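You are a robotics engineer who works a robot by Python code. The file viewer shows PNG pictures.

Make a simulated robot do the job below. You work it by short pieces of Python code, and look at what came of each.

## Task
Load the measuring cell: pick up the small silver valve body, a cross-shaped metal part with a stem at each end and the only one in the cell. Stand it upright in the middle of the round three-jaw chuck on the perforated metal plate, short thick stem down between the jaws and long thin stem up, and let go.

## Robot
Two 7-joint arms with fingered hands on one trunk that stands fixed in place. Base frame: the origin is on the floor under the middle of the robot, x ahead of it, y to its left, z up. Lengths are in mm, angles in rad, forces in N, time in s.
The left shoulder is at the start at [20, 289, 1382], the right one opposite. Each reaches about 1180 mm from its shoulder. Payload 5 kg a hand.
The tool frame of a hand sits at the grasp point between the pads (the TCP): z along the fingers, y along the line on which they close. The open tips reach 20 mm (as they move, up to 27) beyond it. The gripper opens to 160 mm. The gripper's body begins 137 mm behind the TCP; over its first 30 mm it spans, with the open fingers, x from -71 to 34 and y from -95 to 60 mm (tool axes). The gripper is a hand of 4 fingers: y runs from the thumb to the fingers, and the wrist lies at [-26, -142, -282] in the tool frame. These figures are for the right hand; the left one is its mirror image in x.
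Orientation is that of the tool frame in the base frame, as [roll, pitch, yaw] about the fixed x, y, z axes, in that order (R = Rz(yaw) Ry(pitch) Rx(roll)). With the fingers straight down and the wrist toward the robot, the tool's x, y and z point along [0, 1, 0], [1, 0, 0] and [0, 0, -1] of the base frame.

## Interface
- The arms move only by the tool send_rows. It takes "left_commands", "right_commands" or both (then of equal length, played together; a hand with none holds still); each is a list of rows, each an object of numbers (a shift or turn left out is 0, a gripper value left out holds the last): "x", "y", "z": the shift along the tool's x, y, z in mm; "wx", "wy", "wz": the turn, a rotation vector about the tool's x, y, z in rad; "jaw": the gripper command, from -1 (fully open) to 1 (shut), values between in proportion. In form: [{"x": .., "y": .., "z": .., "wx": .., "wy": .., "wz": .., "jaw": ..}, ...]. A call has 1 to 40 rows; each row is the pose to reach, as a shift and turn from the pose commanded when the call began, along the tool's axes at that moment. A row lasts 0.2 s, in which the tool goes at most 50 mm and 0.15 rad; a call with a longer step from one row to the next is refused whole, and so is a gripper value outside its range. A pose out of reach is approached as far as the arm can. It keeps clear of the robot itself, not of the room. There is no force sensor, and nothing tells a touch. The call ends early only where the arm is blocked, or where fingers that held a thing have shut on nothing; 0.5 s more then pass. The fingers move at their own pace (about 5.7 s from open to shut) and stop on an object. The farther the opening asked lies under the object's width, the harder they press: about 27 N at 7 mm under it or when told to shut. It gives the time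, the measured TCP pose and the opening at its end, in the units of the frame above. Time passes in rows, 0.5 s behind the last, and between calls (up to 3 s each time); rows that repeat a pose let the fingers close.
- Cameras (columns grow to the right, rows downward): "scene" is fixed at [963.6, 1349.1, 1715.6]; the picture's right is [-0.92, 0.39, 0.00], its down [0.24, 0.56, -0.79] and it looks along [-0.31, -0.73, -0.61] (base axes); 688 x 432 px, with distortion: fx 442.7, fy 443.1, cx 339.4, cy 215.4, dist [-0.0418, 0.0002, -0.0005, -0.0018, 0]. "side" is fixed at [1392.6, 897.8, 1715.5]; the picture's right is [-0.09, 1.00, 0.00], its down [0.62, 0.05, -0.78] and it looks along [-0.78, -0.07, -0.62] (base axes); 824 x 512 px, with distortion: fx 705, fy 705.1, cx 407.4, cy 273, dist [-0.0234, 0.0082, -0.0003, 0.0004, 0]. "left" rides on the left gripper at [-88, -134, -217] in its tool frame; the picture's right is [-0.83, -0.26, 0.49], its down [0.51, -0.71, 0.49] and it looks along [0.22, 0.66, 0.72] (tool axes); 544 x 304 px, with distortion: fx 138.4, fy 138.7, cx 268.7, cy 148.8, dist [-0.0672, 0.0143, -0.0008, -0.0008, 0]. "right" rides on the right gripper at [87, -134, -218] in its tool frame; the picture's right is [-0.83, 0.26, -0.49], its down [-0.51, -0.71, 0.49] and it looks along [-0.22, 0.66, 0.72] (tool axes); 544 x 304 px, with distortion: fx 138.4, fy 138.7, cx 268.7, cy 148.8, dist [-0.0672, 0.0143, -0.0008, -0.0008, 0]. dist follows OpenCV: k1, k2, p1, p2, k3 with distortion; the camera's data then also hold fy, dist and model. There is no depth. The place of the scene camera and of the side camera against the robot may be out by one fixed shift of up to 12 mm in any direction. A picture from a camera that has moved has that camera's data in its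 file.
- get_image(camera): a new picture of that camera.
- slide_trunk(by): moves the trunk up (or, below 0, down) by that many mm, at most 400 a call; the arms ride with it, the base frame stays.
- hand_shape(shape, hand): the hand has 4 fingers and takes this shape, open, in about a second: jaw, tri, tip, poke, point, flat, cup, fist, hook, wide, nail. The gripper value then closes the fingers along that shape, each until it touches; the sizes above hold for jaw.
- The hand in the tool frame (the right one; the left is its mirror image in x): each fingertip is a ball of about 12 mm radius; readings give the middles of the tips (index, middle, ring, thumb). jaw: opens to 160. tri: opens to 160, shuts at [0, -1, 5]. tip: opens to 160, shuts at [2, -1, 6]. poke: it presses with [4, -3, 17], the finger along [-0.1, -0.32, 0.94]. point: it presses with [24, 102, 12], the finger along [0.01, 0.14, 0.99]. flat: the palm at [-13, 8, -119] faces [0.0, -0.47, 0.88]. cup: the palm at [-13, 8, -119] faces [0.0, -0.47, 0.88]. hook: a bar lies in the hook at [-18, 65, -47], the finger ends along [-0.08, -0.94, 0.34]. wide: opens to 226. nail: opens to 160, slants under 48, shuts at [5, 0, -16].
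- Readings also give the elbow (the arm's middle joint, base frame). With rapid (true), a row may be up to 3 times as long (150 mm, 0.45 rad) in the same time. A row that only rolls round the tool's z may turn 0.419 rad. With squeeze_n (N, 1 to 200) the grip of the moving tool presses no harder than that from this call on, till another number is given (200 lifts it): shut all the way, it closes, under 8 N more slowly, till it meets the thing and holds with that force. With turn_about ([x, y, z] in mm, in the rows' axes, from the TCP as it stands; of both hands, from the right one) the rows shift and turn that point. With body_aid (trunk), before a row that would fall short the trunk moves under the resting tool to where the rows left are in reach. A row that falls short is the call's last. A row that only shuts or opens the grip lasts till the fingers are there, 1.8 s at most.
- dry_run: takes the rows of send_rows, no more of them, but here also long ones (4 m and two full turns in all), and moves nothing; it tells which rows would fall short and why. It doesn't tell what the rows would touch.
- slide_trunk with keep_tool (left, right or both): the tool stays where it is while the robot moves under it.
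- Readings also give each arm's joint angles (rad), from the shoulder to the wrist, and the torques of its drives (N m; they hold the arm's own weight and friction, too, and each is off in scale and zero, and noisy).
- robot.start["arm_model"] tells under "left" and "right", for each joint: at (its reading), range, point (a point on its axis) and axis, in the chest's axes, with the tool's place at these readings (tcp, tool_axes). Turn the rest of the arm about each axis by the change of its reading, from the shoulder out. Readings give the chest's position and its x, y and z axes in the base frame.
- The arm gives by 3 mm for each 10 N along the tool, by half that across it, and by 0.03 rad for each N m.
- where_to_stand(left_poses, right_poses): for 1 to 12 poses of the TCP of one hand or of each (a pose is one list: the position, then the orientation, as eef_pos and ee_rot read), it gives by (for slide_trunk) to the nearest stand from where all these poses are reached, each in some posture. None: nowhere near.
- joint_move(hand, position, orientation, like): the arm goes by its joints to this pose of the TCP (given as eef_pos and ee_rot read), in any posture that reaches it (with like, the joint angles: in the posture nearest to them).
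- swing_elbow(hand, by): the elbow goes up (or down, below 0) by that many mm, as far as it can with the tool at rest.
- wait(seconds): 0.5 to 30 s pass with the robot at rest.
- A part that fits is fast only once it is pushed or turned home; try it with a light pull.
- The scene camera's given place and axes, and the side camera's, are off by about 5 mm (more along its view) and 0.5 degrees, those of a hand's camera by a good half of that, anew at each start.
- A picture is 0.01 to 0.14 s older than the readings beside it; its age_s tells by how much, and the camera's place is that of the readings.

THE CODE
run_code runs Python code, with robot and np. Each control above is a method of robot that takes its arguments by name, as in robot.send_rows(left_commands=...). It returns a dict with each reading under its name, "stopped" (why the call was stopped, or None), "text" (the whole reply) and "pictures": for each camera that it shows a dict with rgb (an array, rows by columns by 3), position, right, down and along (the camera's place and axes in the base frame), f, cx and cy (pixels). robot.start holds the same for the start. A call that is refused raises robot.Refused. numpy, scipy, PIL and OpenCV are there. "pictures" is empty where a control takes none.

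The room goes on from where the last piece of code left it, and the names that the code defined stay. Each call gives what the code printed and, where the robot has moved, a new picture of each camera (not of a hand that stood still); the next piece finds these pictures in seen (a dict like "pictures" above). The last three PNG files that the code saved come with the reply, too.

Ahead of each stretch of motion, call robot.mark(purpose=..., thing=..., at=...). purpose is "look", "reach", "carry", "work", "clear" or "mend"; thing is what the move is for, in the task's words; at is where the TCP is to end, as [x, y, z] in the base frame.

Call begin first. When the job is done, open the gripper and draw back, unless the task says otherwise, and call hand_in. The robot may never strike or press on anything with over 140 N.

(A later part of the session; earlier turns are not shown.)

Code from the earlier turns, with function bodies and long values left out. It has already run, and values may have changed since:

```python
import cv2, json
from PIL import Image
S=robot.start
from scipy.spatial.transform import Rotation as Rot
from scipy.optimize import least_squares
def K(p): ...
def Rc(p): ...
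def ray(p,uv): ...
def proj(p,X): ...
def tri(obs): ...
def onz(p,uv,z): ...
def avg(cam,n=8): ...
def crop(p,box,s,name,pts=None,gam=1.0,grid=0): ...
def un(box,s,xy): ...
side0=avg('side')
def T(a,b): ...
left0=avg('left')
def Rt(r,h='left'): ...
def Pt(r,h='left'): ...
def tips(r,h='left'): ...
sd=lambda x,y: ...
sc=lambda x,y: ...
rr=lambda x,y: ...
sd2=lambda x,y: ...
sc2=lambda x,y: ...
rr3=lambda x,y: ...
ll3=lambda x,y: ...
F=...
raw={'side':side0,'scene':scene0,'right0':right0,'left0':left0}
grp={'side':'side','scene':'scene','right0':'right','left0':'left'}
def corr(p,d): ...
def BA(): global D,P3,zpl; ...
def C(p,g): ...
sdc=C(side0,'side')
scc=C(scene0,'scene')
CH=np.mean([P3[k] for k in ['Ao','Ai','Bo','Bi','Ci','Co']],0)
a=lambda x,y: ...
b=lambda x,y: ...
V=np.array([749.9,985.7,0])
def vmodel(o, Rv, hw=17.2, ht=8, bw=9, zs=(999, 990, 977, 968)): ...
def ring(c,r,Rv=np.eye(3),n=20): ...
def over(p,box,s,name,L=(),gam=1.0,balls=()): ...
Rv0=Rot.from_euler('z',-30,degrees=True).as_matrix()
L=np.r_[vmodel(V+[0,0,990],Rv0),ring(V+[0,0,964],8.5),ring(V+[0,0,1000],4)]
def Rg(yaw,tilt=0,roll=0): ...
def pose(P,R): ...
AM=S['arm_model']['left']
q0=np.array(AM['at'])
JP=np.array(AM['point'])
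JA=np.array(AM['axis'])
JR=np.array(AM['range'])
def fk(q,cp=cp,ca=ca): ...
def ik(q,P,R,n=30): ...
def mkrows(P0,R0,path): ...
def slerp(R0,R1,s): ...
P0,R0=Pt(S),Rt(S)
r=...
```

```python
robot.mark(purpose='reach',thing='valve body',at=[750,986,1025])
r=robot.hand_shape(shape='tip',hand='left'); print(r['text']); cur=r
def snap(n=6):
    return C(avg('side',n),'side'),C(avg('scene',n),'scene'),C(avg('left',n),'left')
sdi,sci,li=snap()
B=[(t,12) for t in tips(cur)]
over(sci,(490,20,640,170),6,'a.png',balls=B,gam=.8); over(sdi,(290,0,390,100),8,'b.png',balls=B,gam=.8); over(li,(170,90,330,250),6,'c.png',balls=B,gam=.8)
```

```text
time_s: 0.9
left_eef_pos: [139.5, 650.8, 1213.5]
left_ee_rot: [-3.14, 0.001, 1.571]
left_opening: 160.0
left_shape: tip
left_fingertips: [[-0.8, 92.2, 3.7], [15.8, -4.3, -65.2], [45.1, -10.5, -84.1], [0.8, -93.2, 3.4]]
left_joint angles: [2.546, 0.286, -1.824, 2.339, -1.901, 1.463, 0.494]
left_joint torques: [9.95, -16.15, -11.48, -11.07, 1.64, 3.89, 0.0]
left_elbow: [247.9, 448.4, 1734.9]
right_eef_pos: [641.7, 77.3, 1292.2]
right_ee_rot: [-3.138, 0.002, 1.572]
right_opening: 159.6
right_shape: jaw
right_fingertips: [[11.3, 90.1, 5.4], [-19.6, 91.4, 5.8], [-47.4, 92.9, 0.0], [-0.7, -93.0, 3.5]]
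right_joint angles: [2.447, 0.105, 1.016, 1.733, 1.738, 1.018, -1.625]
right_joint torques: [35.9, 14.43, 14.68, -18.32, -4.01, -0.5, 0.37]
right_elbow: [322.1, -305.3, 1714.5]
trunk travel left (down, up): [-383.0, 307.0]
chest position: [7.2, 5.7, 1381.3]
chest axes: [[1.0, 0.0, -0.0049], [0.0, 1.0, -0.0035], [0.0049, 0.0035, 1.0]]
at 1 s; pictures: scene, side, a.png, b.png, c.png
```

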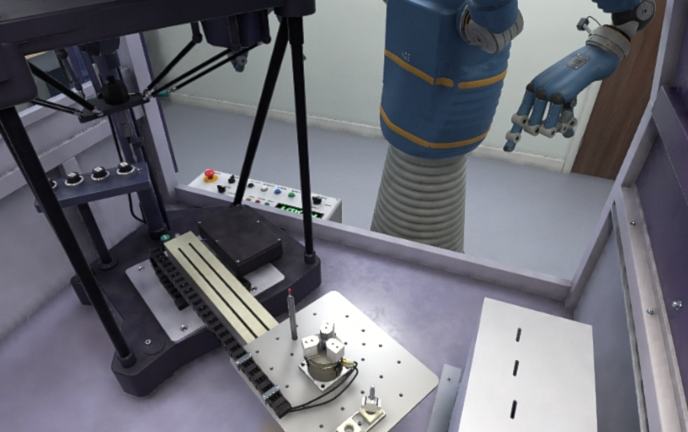

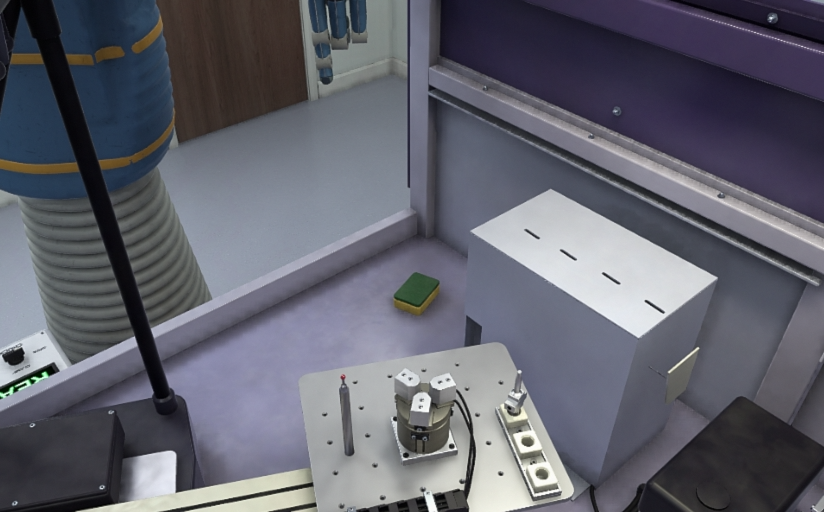

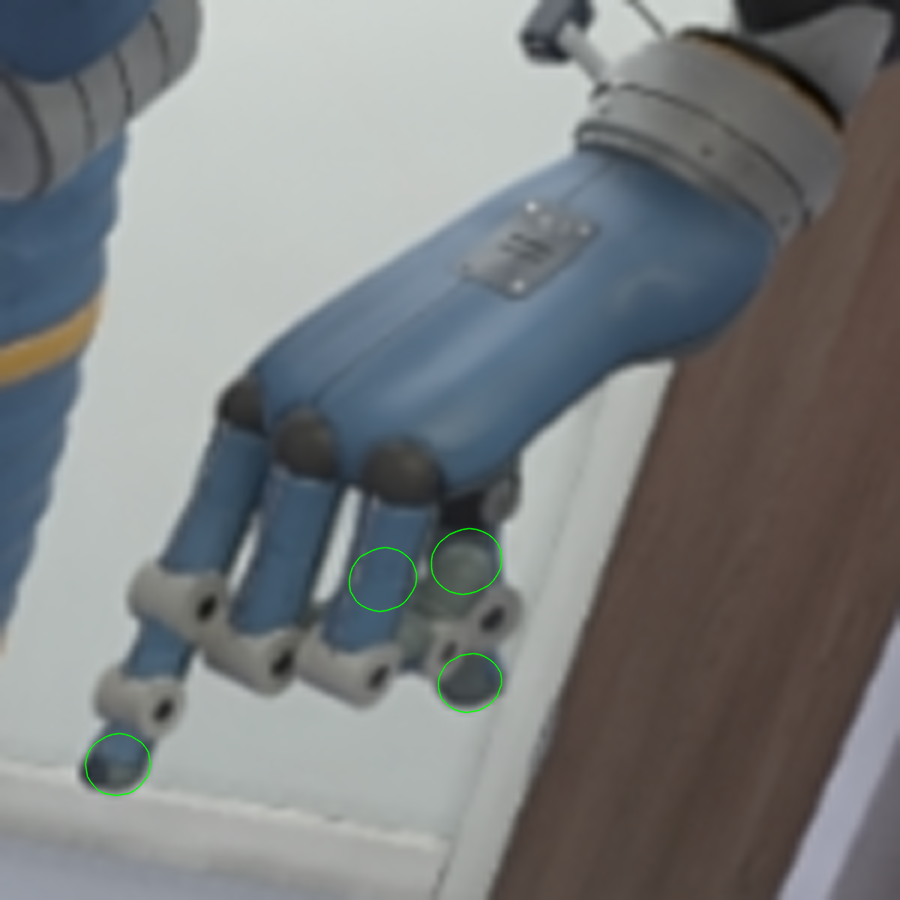

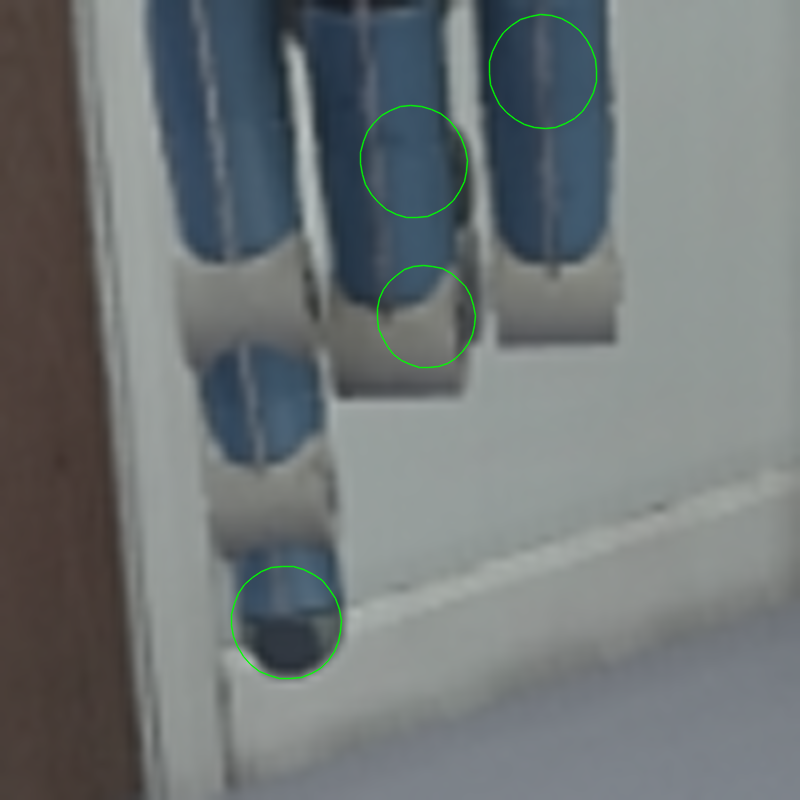

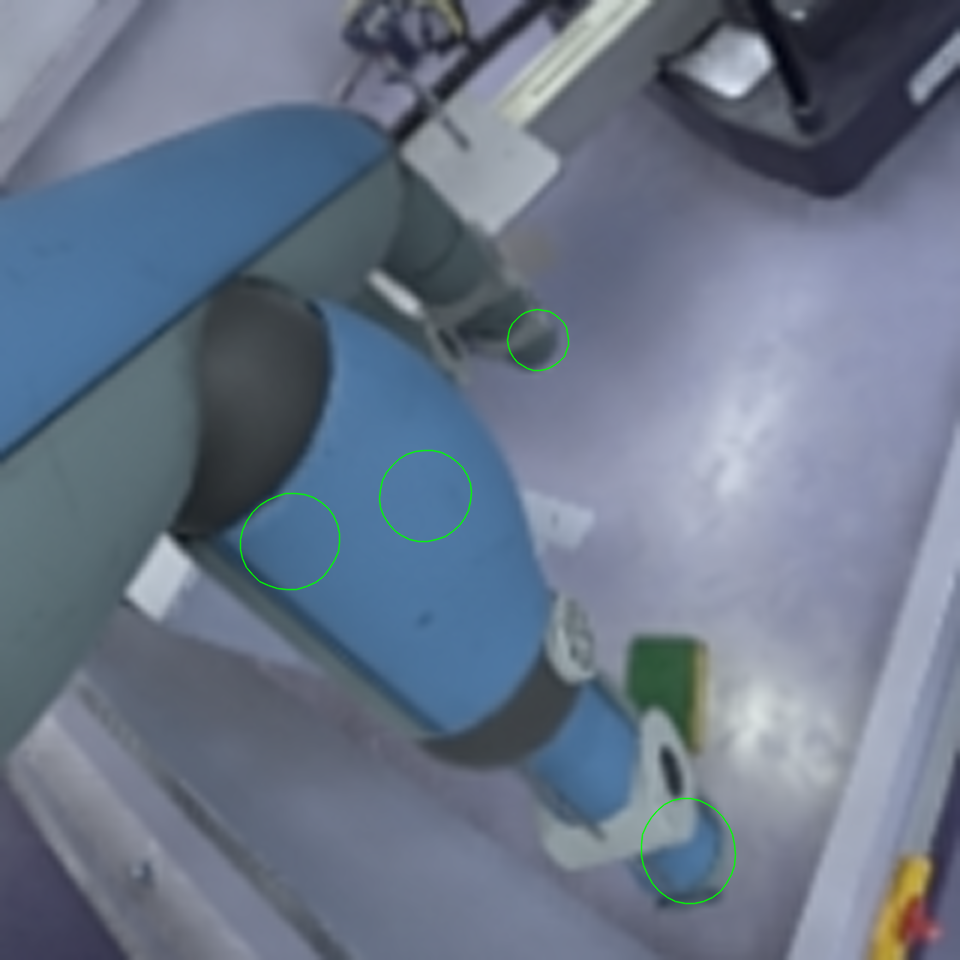

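```python
def bez(Ps,n,ease=True):
    Ps=[np.array(p,float) for p in Ps]; t=np.linspace(0,1,400)[:,None]; Q=[p+0*t for p in Ps]
    while len(Q)>1: Q=[(1-t)*a+t*b for a,b in zip(Q[:-1],Q[1:])]
    Q=Q[0]; L=np.r_[0,np.cumsum(np.linalg.norm(np.diff(Q,axis=0),axis=1))]; L/=L[-1]
    u=(np.arange(n)+.5)/n; v=np.minimum(1,np.minimum(u/.2,(1-u)/.3)); s=np.cumsum(v)/v.sum()
    return [np.array([np.interp(x,L,Q[:,i]) for i in range(3)]) for x in s],s
RG=Rg(-5,0,38); PIN=np.array([-1.5,-1,6.5])
Ph=V+[0,0,1072]-RG@PIN
P0,R0=Pt(cur),Rt(cur)
pts,s=bez([P0,P0+[250,110,0],Ph+[-70,-45,130],Ph],25)
path=[(p,slerp(R0,RG,min(1,x*1.08)),0.6) for p,x in zip(pts,s)]
rows=mkrows(P0,R0,path); d=robot.dry_run(left_commands=rows); print(d['text'])
if 'every row is in reach' in d['text']:
    robot.mark(purpose='reach',thing='valve body',at=[float(v) for v in Ph])
    cur=robot.send_rows(left_commands=rows); print(cur['text']); Pcmd,Rcmd=Ph,RG
    print(Ph,Pt(cur)-Ph,Rot.from_matrix(Rt(cur)@RG.T).as_rotvec()*57.3)
```

```text
every row is in reach
left fingertips at the last pose, as now bent (base frame): [[843.0, 975.0, 1077.0], [743.0, 954.0, 1142.0], [739.0, 966.0, 1173.0], [659.0, 992.0, 1078.0]]
time_s: 6.3
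left_eef_pos: [753.5, 983.0, 1077.2]
left_ee_rot: [-3.137, -0.664, 1.481]
left_opening: 31.4
left_shape: tip
left_fingertips: [[-3.2, 28.0, 6.6], [16.0, -5.5, -73.7], [45.1, -10.9, -86.8], [0.0, -29.0, 5.4]]
left_joint angles: [1.747, 0.356, -1.124, 0.979, -1.155, 0.656, 1.061]
left_joint torques: [34.32, -4.6, -19.65, -11.16, 2.62, -1.32, 0.16]
left_elbow: [425.1, 472.3, 1437.9]
right_eef_pos: [641.8, 77.3, 1292.2]
right_ee_rot: [-3.138, 0.002, 1.572]
right_opening: 159.6
right_shape: jaw
right_fingertips: [[11.3, 90.1, 5.4], [-19.6, 91.4, 5.8], [-47.4, 92.9, 0.0], [-0.7, -93.0, 3.5]]
right_joint angles: [2.456, 0.11, 1.018, 1.747, 1.735, 1.018, -1.616]
right_joint torques: [35.31, 13.77, 15.44, -18.95, -3.79, -0.29, 0.16]
right_elbow: [316.9, -309.3, 1716.0]
left joints allow a turn about the tool's z of: [0.524, -1.92]
trunk travel left (down, up): [-383.0, 307.0]
chest position: [10.6, 6.7, 1381.2]
chest axes: [[1.0, 0.0, -0.008], [0.0, 1.0, -0.0046], [0.008, 0.0046, 1.0]]
[ 750.65  982.8  1078.05] [ 2.85  0.2  -0.85] [0.06 0.2  0.02]
at 6 s; pictures: scene, left, side
```

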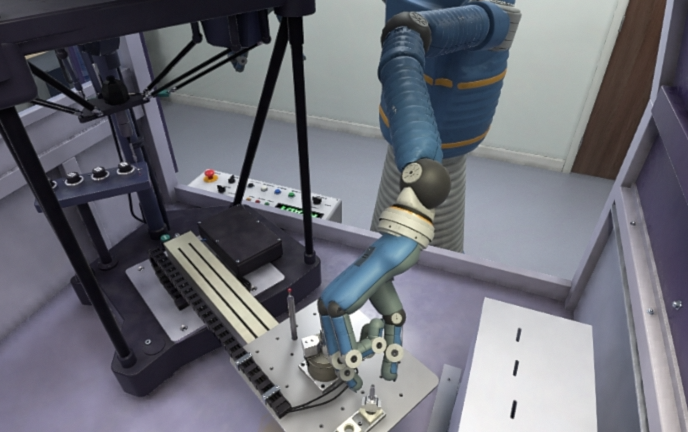

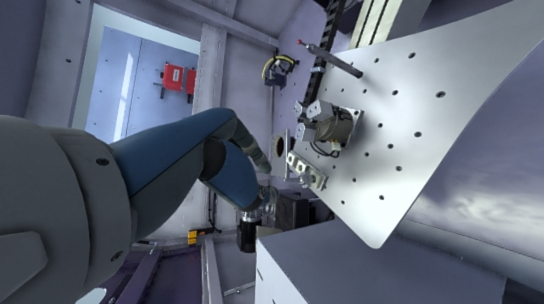

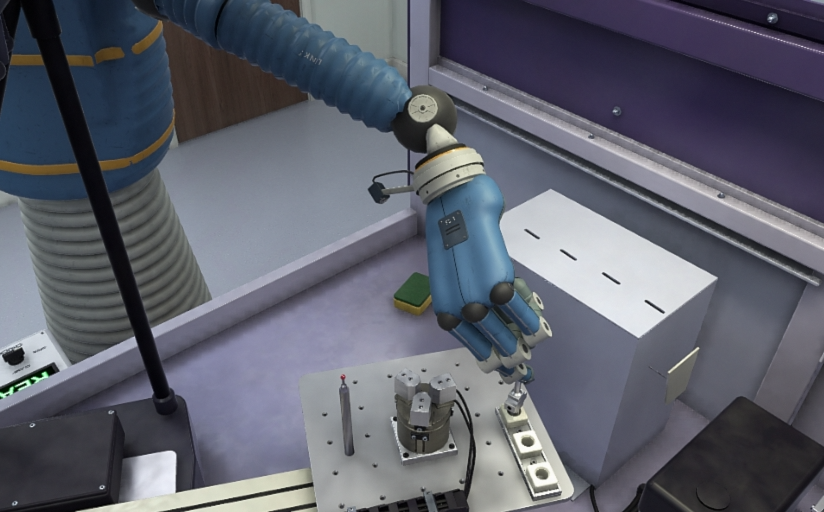

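```python
side1,scene1,left1=avg('side'),avg('scene'),avg('left'); r1=cur
sdi,sci,li=C(side1,'side'),C(scene1,'scene'),C(left1,'left')
print(tips(cur)); print(left1['position'],Pt(cur)+Rt(cur)@[-88,-134,-217])
B=[(t,12) for t in tips(cur)[[0,3]]]
over(sci,(320,320,420,420),10,'a.png',balls=B,gam=.8); over(sdi,(460,310,570,420),9,'b.png',balls=B,gam=.8)
over(li,(240,30,450,220),6,'c.png',balls=B+[(P3[n],2) for n in P3 if n[0]!='x'],gam=.8)
```

```text
[[ 781.5   982.11 1069.93]
 [ 745.41  950.76 1145.12]
 [ 741.43  966.01 1173.39]
 [ 724.88  988.84 1073.05]]
[ 603.4  793.5 1196.7] [ 602.79  792.33 1194.35]
at 6 s; pictures: a.png, b.png, c.png
```

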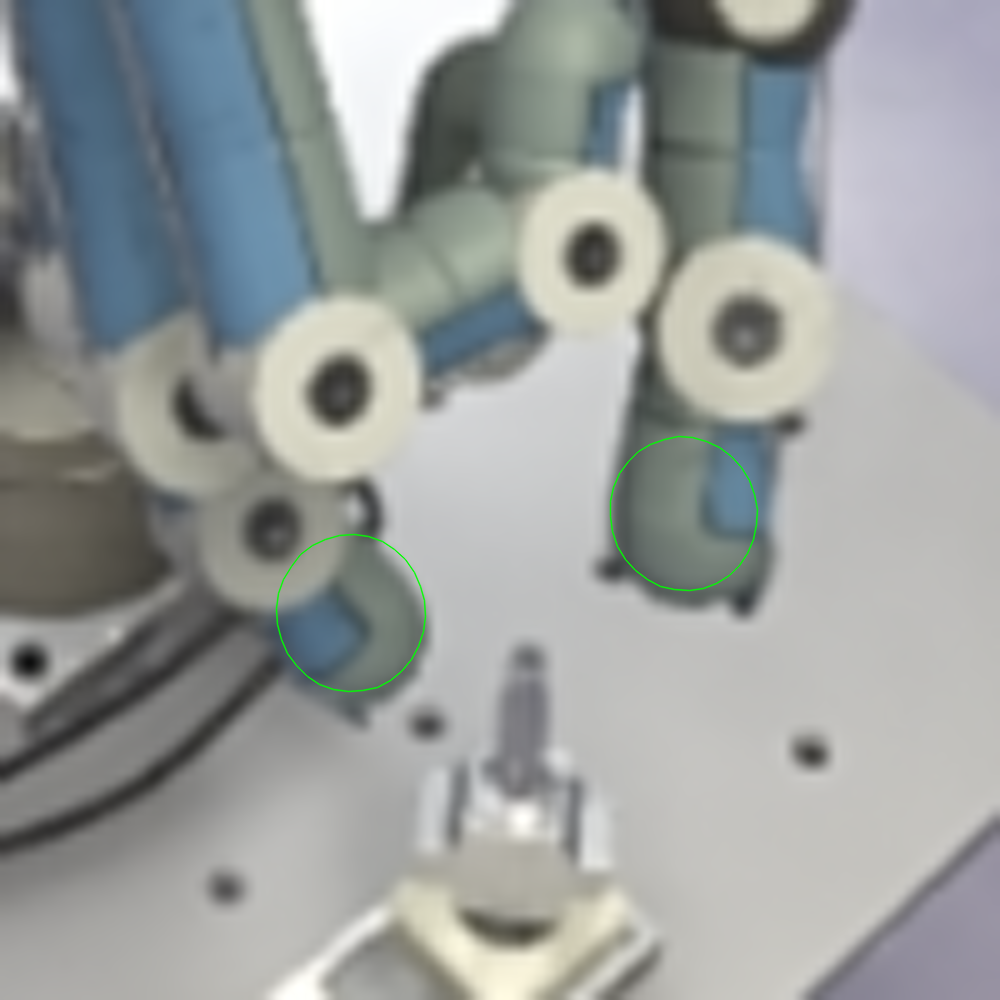

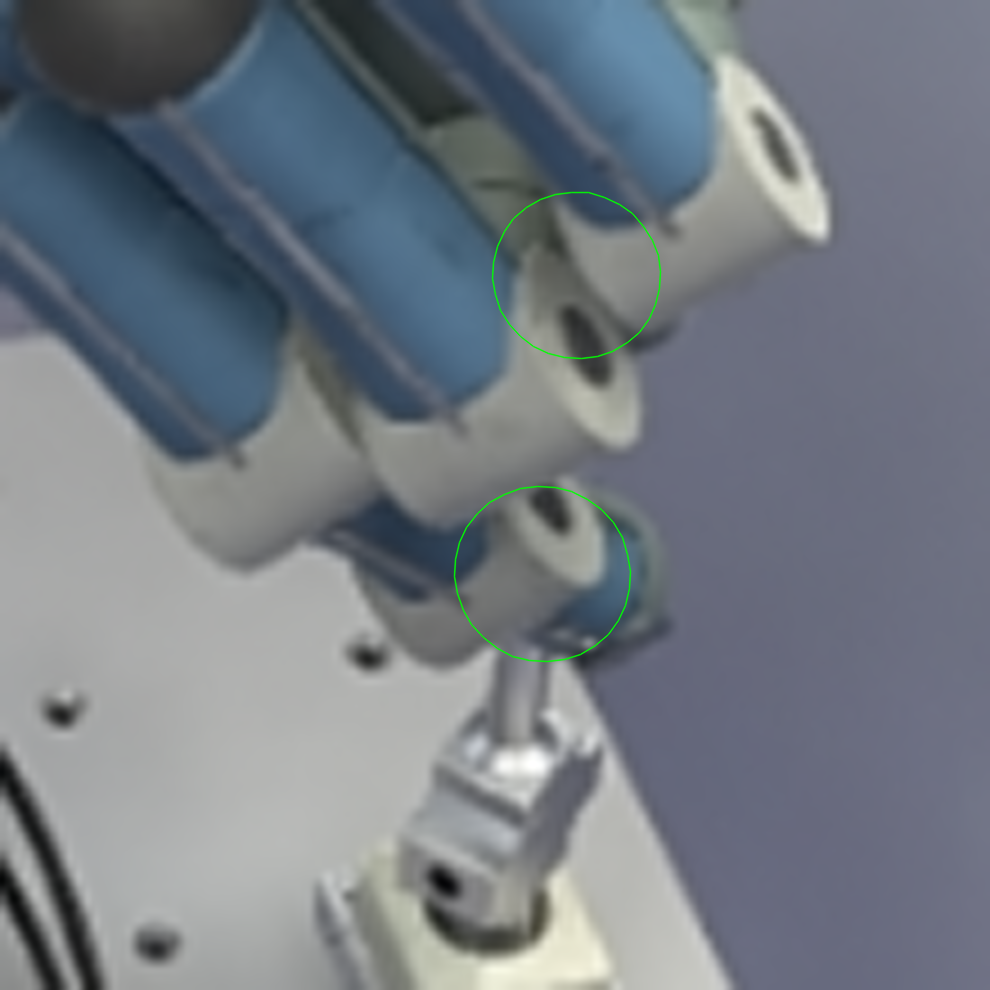

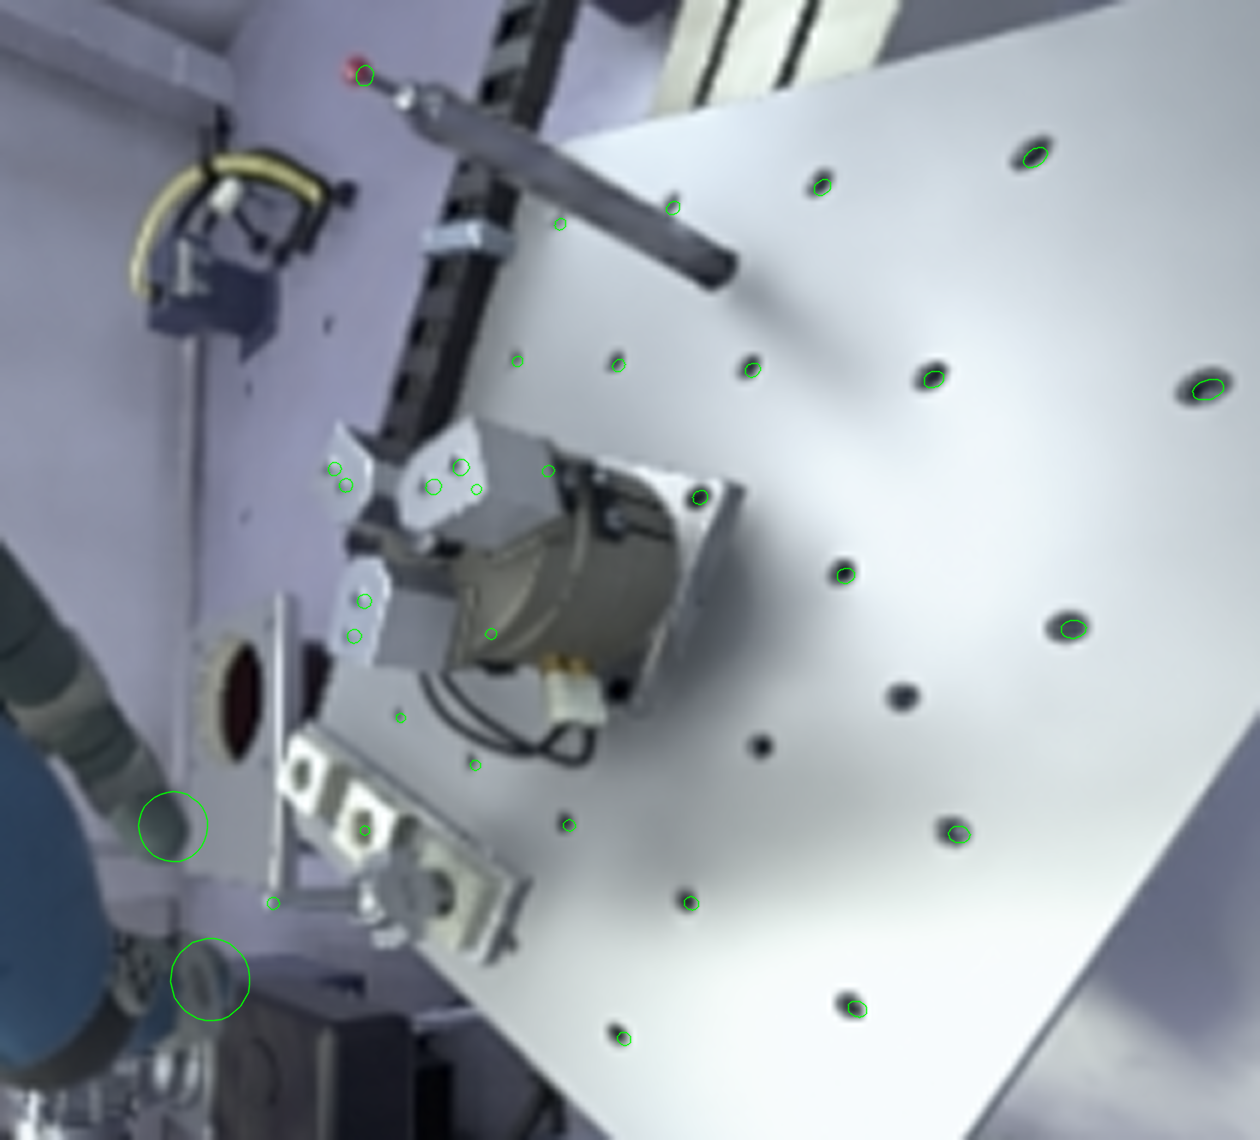

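```python
raw['left1']=left1; grp['left1']='left'
l1=lambda x,y:('left1',un((240,30),6,(x,y)))
for n,xy in {'h1':(1032,155),'h2':(820,185),'h3':(672,204),'h5':(1204,387),'h6':(931,377),'h7':(750,368),'h8':(616,362),'h9':(515,359),'h10':(1068,627),'h11':(954,831),'h12':(851,1005),'h13':(687,901),'h14':(566,823),'h15':(471,762),'h17':(619,1035),'h19':(843,573),'probe':(356,70),'b3':(698,497),'Ai':(428,486),'Ao':(456,465),'Co':(329,468),'Ci':(341,485),'Bi':(359,600),'Bo':(348,635),'sock2':(364,828)}.items(): F[n].append(l1(*xy))
F['h20']=[sc(833,385),l1(903,697)]; F['h21']=[sc(827,477),l1(761,746)]
BA()
sdi,sci,li=C(side1,'side'),C(scene1,'scene'),C(left1,'left')
CH=np.mean([P3[k] for k in ['Ao','Ai','Bo','Bi','Ci','Co']],0); print('chuck',CH,(P3['b2']+P3['b3'])/2,'vtip',P3['vtip'],'sock2',P3['sock2'],zpl)
for p,r in [(S['pictures']['left'],S),(left0,S),(seen['left'],r1),(left1,r1)]:
    print(p['position'],Rt(r).T@(p['position']-Pt(r)),(Rc(p)@Rt(r)).ravel().round(4).tolist())
p=S['pictures']['right']; print(Rt(S,'right').T@(p['position']-Pt(S,'right')),(Rc(p)@Rt(S,'right')).ravel().round(4).tolist())
a=lambda x,y:(sci,un((320,320),10,(x,y))); b=lambda x,y:(sdi,un((460,310),9,(x,y)))
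for n,o in [('ringPIP',[a(338,390),b(775,145)]),('idxDIP',[a(272,530),b(551,507)]),('nail',[a(365,722),b(630,647)])]:
    X,e=tri(o); print(n,X,e,Rt(cur).T@(X-Pt(cur)))
print(robot.dry_run(left_commands=[{'x':0}])['text'])
over(sci,(340,355,404,400),16,'a.png',balls=B,gam=.8); over(sdi,(490,350,545,395),18,'b.png',balls=B,gam=.6)
over(li,(245,150,320,210),16,'c.png',balls=B,gam=.8)
```

```text
Co right0 [-1.16 -0.27]
kn side [-0.87  0.13]
kn side [-0.78 -0.87]
kn side [-1.12 -0.32]
kn scene [ 0.54 -0.16]
kn scene [0.97 0.4 ]
kn scene [0.4  0.76]
side [-4.99  4.88 -0.28] [-0.   -0.04 -0.1 ]
scene [-0.46 -1.91  9.99] [-0.32  0.05 -0.17]
right [ 1.25  1.84 -1.61] [-0.16  0.01  0.17]
left [-0.06 -1.47 -2.25] [ 0.   -0.06  0.04]
sd vtip [2.21 1.68 1.97] cost 20.77994446627911
chuck [ 790.78  862.49 1045.45] [790.35 862.04 955.56] vtip [ 750.88  984.14 1041.51] sock2 [800.26 999.96 964.04] 942.2555911604943
[   7.7  563.2 1431.4] [ -88.26 -132.39 -218.1 ] [-0.8356, -0.2568, 0.4856, 0.5038, -0.7105, 0.4912, 0.2188, 0.6551, 0.7231]
[   7.7  563.2 1431.4] [ -88.26 -132.39 -218.1 ] [-0.8356, -0.2568, 0.4856, 0.5038, -0.7105, 0.4912, 0.2188, 0.6551, 0.7231]
[ 603.4  793.5 1196.7] [ -85.59 -133.5  -218.11] [-0.8362, -0.2569, 0.4846, 0.5038, -0.7088, 0.4937, 0.2167, 0.6569, 0.7221]
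[ 603.4  793.5 1196.7] [ -85.59 -133.5  -218.11] [-0.8362, -0.2569, 0.4846, 0.5038, -0.7088, 0.4937, 0.2167, 0.6569, 0.7221]
[  88.22 -133.58 -217.9 ] [-0.8357, 0.2567, -0.4855, -0.5046, -0.7079, 0.4943, -0.2168, 0.6581, 0.7211]
ringPIP [ 795.24 1000.31 1164.31] [0.02, 0.02] [ 70.21  39.77 -55.85]
idxDIP [ 795.52  978.47 1097.74] [0.47, 0.47] [ 12.07  42.18 -16.83]
nail [ 785.46  993.73 1060.34] [0.03, 0.03] [ 0.28 30.96 21.48]
every row is in reach
left fingertips at the last pose, as now bent (base frame): [[779.0, 981.0, 1073.0], [742.0, 949.0, 1148.0], [739.0, 965.0, 1176.0], [723.0, 987.0, 1076.0]]
at 6 s; pictures: scene, side, a.png, b.png, c.png
```

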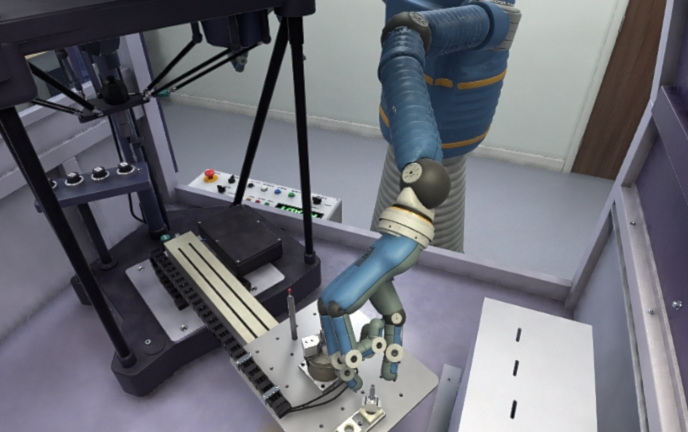

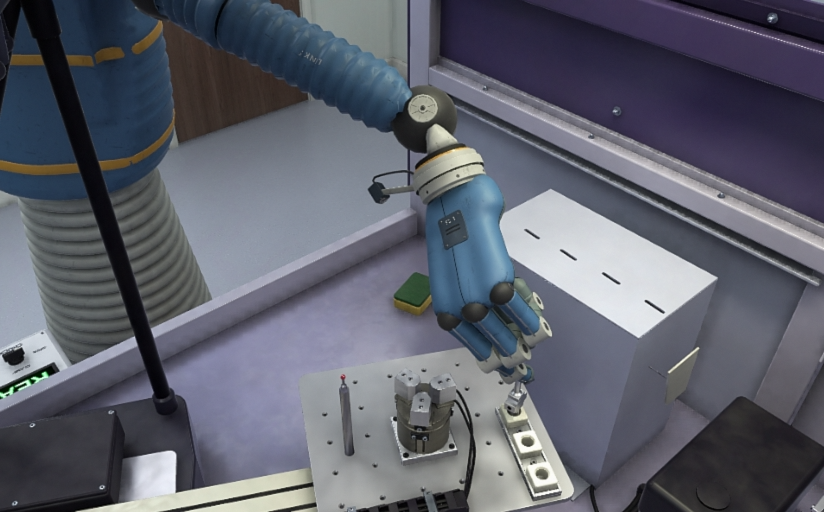

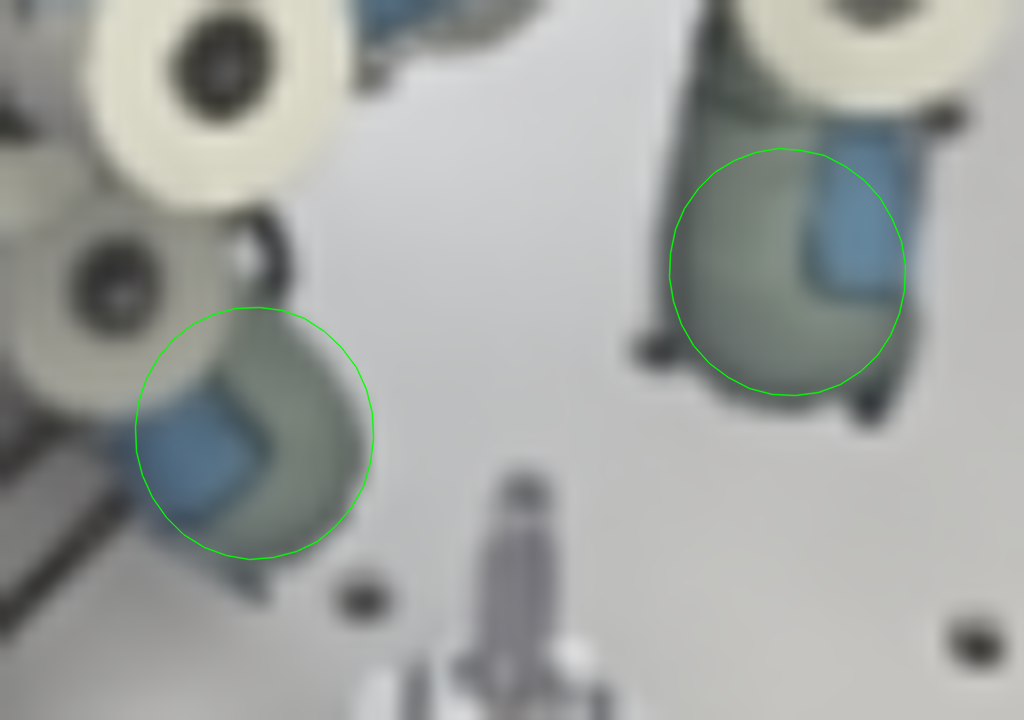

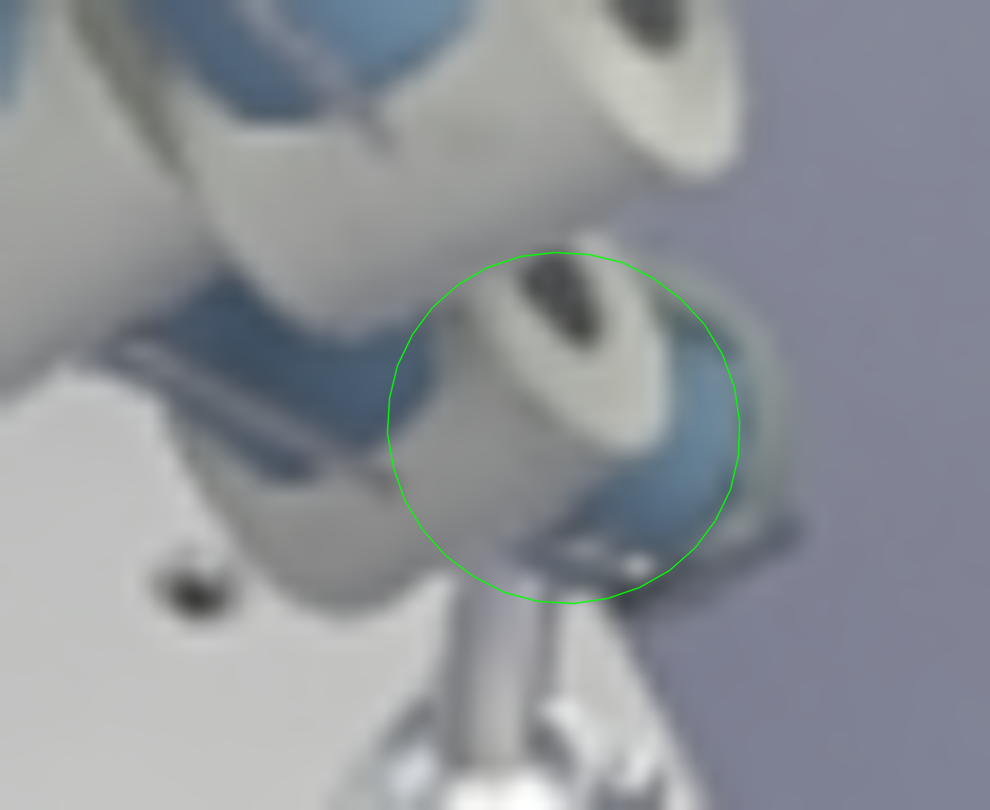

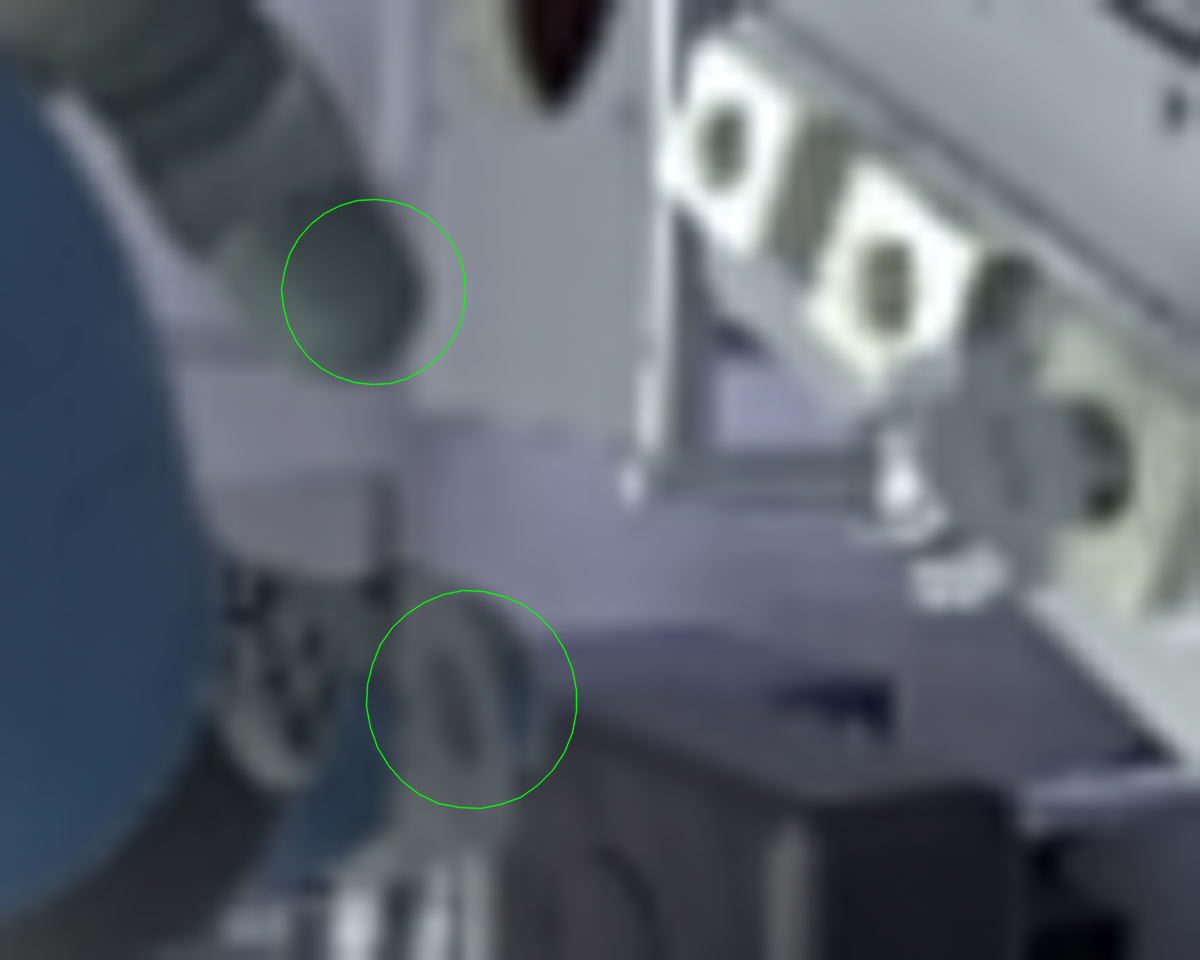

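```python
def fitball(E,X0,r=None):
    rs=[ray(p,un(b,s,xy)) for p,b,s,L in E for xy in L]
    f=lambda v:[np.linalg.norm(np.cross(v[:3]-o,d))-(r or v[3]) for o,d in rs]+[1e-3*(v[3]-12)]
    s=least_squares(f,np.r_[X0,12]); return s.x,np.std(s.fun)
Ei=[(sci,(340,355),16,[(355,415),(365,450),(358,490),(335,530),(300,555)]),(sdi,(490,350),18,[(700,275),(750,310),(785,365),(797,430),(790,490)]),(li,(245,150),16,[(405,230),(423,270),(425,310),(405,355),(370,380),(320,388),(270,360)])]
Et=[(sci,(340,355),16,[(660,280),(675,350),(715,398),(780,415),(840,405)]),(li,(245,150),16,[(490,605),(525,650),(535,700),(520,760)]),(sdi,(460,310),9,[(655,348),(675,333)])]
T1=tips(r1)
for r_ in (None,12,11):
    print('index',fitball(Ei,T1[0],r_),T1[0]); print('thumb',fitball(Et,T1[3],r_),T1[3])
key='left fingertips at the last pose, as now bent (base frame)'
def cmdpose(ft):
    # commanded pose from dry runs (nothing moves)
    A=[];Bq=[]
    rng=np.random.default_rng(0)
    for i in range(14):
        d=rng.uniform(-250,250,3); t=np.array(robot.dry_run(left_commands=[dict(x=d[0],y=d[1],z=d[2])])[key]); A.append(d); Bq.append(t)
    A=np.array(A);Bq=np.array(Bq); m=Bq.mean(1)
    R=Rot.align_vectors(m-m.mean(0),A-A.mean(0))[0].as_matrix(); T=(Bq-(A@R.T)[:,None]).mean(0)
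    Ps=T-np.array(ft)@R.T
    return Ps.mean(0),R,T,Ps.std(0)
Pc,Rcm,Tc,sdv=cmdpose(cur['left_fingertips']); print(Pc,Rot.from_matrix(Rcm@RG.T).as_rotvec()*57.3,Tc,sdv)
print('valve tip',tri([(sci,un((340,355),16,(524,492))),(C(side0,'side'),un((490,360),14,(414,165))),(li,un((245,150),16,(632,484)))]))
```

```text
index (array([ 784.31,  985.38, 1073.41,   12.06]), np.float64(0.28449222765859083)) [ 781.5   982.11 1069.93]
thumb (array([ 727.53,  992.24, 1076.3 ,   12.39]), np.float64(0.13505313706708633)) [ 724.88  988.84 1073.05]
index (array([ 784.26,  985.43, 1073.37,   12.  ]), np.float64(0.28572771553533477)) [ 781.5   982.11 1069.93]
thumb (array([ 727.73,  992.27, 1075.71,   12.  ]), np.float64(0.16370316870239043)) [ 724.88  988.84 1073.05]
index (array([ 783.45,  986.21, 1072.69,   12.  ]), np.float64(0.5302295855991396)) [ 781.5   982.11 1069.93]
thumb (array([ 728.25,  992.36, 1074.19,   12.  ]), np.float64(0.3757194976718477)) [ 724.88  988.84 1073.05]
[ 751.14  981.69 1080.25] [ 0.05 -0.08  0.01] [[ 779.29  981.22 1072.94]
 [ 742.22  949.36 1148.22]
 [ 738.72  964.57 1176.22]
 [ 722.79  987.36 1076.22]] [0.29 0.24 0.18]
valve tip (array([ 751.04,  984.11, 1042.04]), [0.21, 0.4, 0.28])
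at 6 s; pictures: scene, side
```

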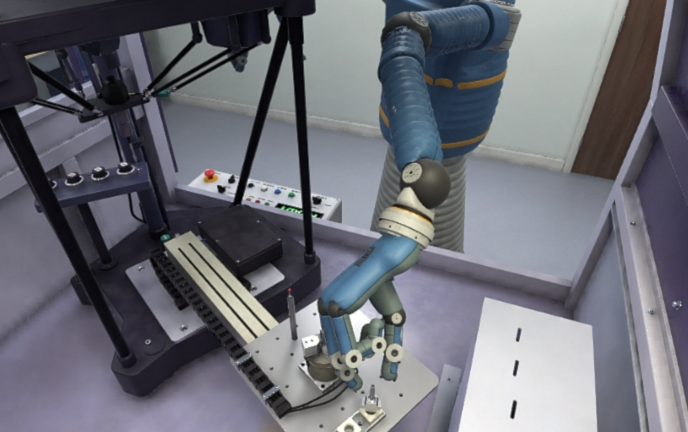

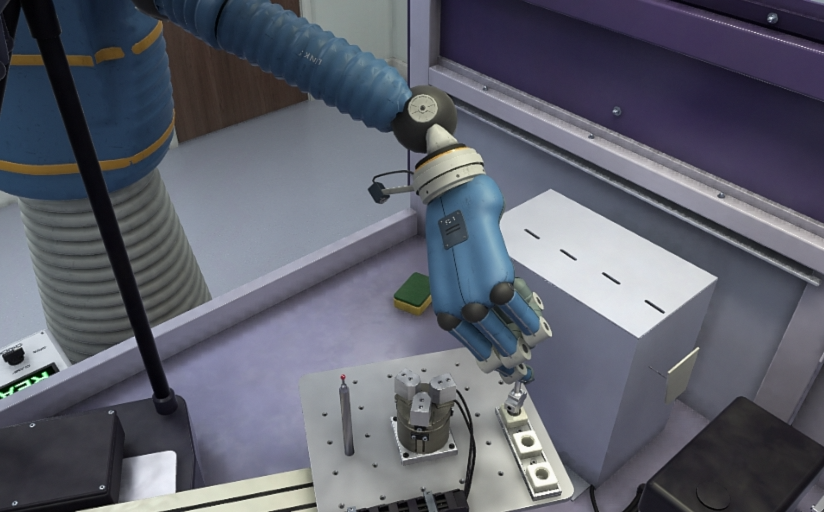

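```python
Pcmd,Rcmd=Pc.copy(),RG.copy()
ft=np.array(cur['left_fingertips']); mid=(ft[0]+ft[3])/2
OFF=np.array([756.0,988.8,1074.7])-(Pcmd+Rcmd@mid); print('OFF',OFF)
ln=Rcmd@np.array([-3.6,32.5,1.2]); ln/=np.linalg.norm(ln); lh=ln*[1,1,0]; lh/=np.linalg.norm(lh)
RG2=Rot.from_rotvec(np.cross(ln,lh)).as_matrix()@Rcmd
PIN=np.array([-1.8,-0.7,5.7]); V=np.array([750.9,984.2,0])
Pg=V+[0,0,1024]-OFF-RG2@PIN
def go(path,**kw):
    global cur,Pcmd,Rcmd
    rows=mkrows(Pcmd,Rcmd,path); d=robot.dry_run(left_commands=rows)
    assert 'every row is in reach' in d['text'],d['text']
    cur=robot.send_rows(left_commands=rows,**kw); Pcmd,Rcmd=np.array(path[-1][0]),path[-1][1]
    print('stopped',cur['stopped'],'t',cur['time_s'],'cmd',Pcmd,'err',Pt(cur)-Pcmd,Rot.from_matrix(Rt(cur)@Rcmd.T).as_rotvec()*57.3)
    for k in ['left_opening','left_fingertips','left_joint angles','left_joint torques','chest position']: print(k,cur[k])
pts,s=bez([Pcmd,Pg+[0,0,35],Pg+[0,0,20],Pg],8)
robot.mark(purpose='reach',thing='valve body',at=[float(v) for v in Pg])
go([(p,slerp(Rcmd,RG2,min(1,x*1.5)),0.75) for p,x in zip(pts,s)])
def look(bx=None,L=(),gam=.8):
    global sdi,sci,li,TB
    sdi,sci,li=snap(8); TB=(Pcmd+OFF+np.array(cur['left_fingertips'])@Rcmd.T)[[0,3]]; print('pred tips',TB)
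    B=[(t,12) for t in TB]
    for p,(b,s),n in zip((sci,sdi,li),bx,'abc'): over(p,b,s,n+'.png',L=L,balls=B,gam=gam)
look([((340,365,404,425),16),((480,350,550,425),14),((245,150,320,210),16)])
```

```text
OFF [5.15 4.64 0.16]
stopped None t 8.5 cmd [ 745.73  977.5  1029.49] err [ 3.77  4.1  -2.69] [0.04 0.13 0.11]
left_opening 19.7
left_fingertips [[-3.0, 21.4, 6.1], [14.8, -5.8, -74.8], [45.1, -10.9, -86.8], [0.0, -23.5, 4.4]]
left_joint angles [1.695, 0.368, -1.045, 1.042, -0.864, 0.667, 0.81]
left_joint torques [33.67, -3.45, -20.06, -11.78, 2.91, 0.16, 0.19]
chest position [9.6, 5.7, 1381.5]
pred tips [[ 772.85  981.58 1025.08]
 [ 728.14  986.82 1023.92]]
at 8 s; pictures: scene, left, side, a.png, b.png, c.png
```

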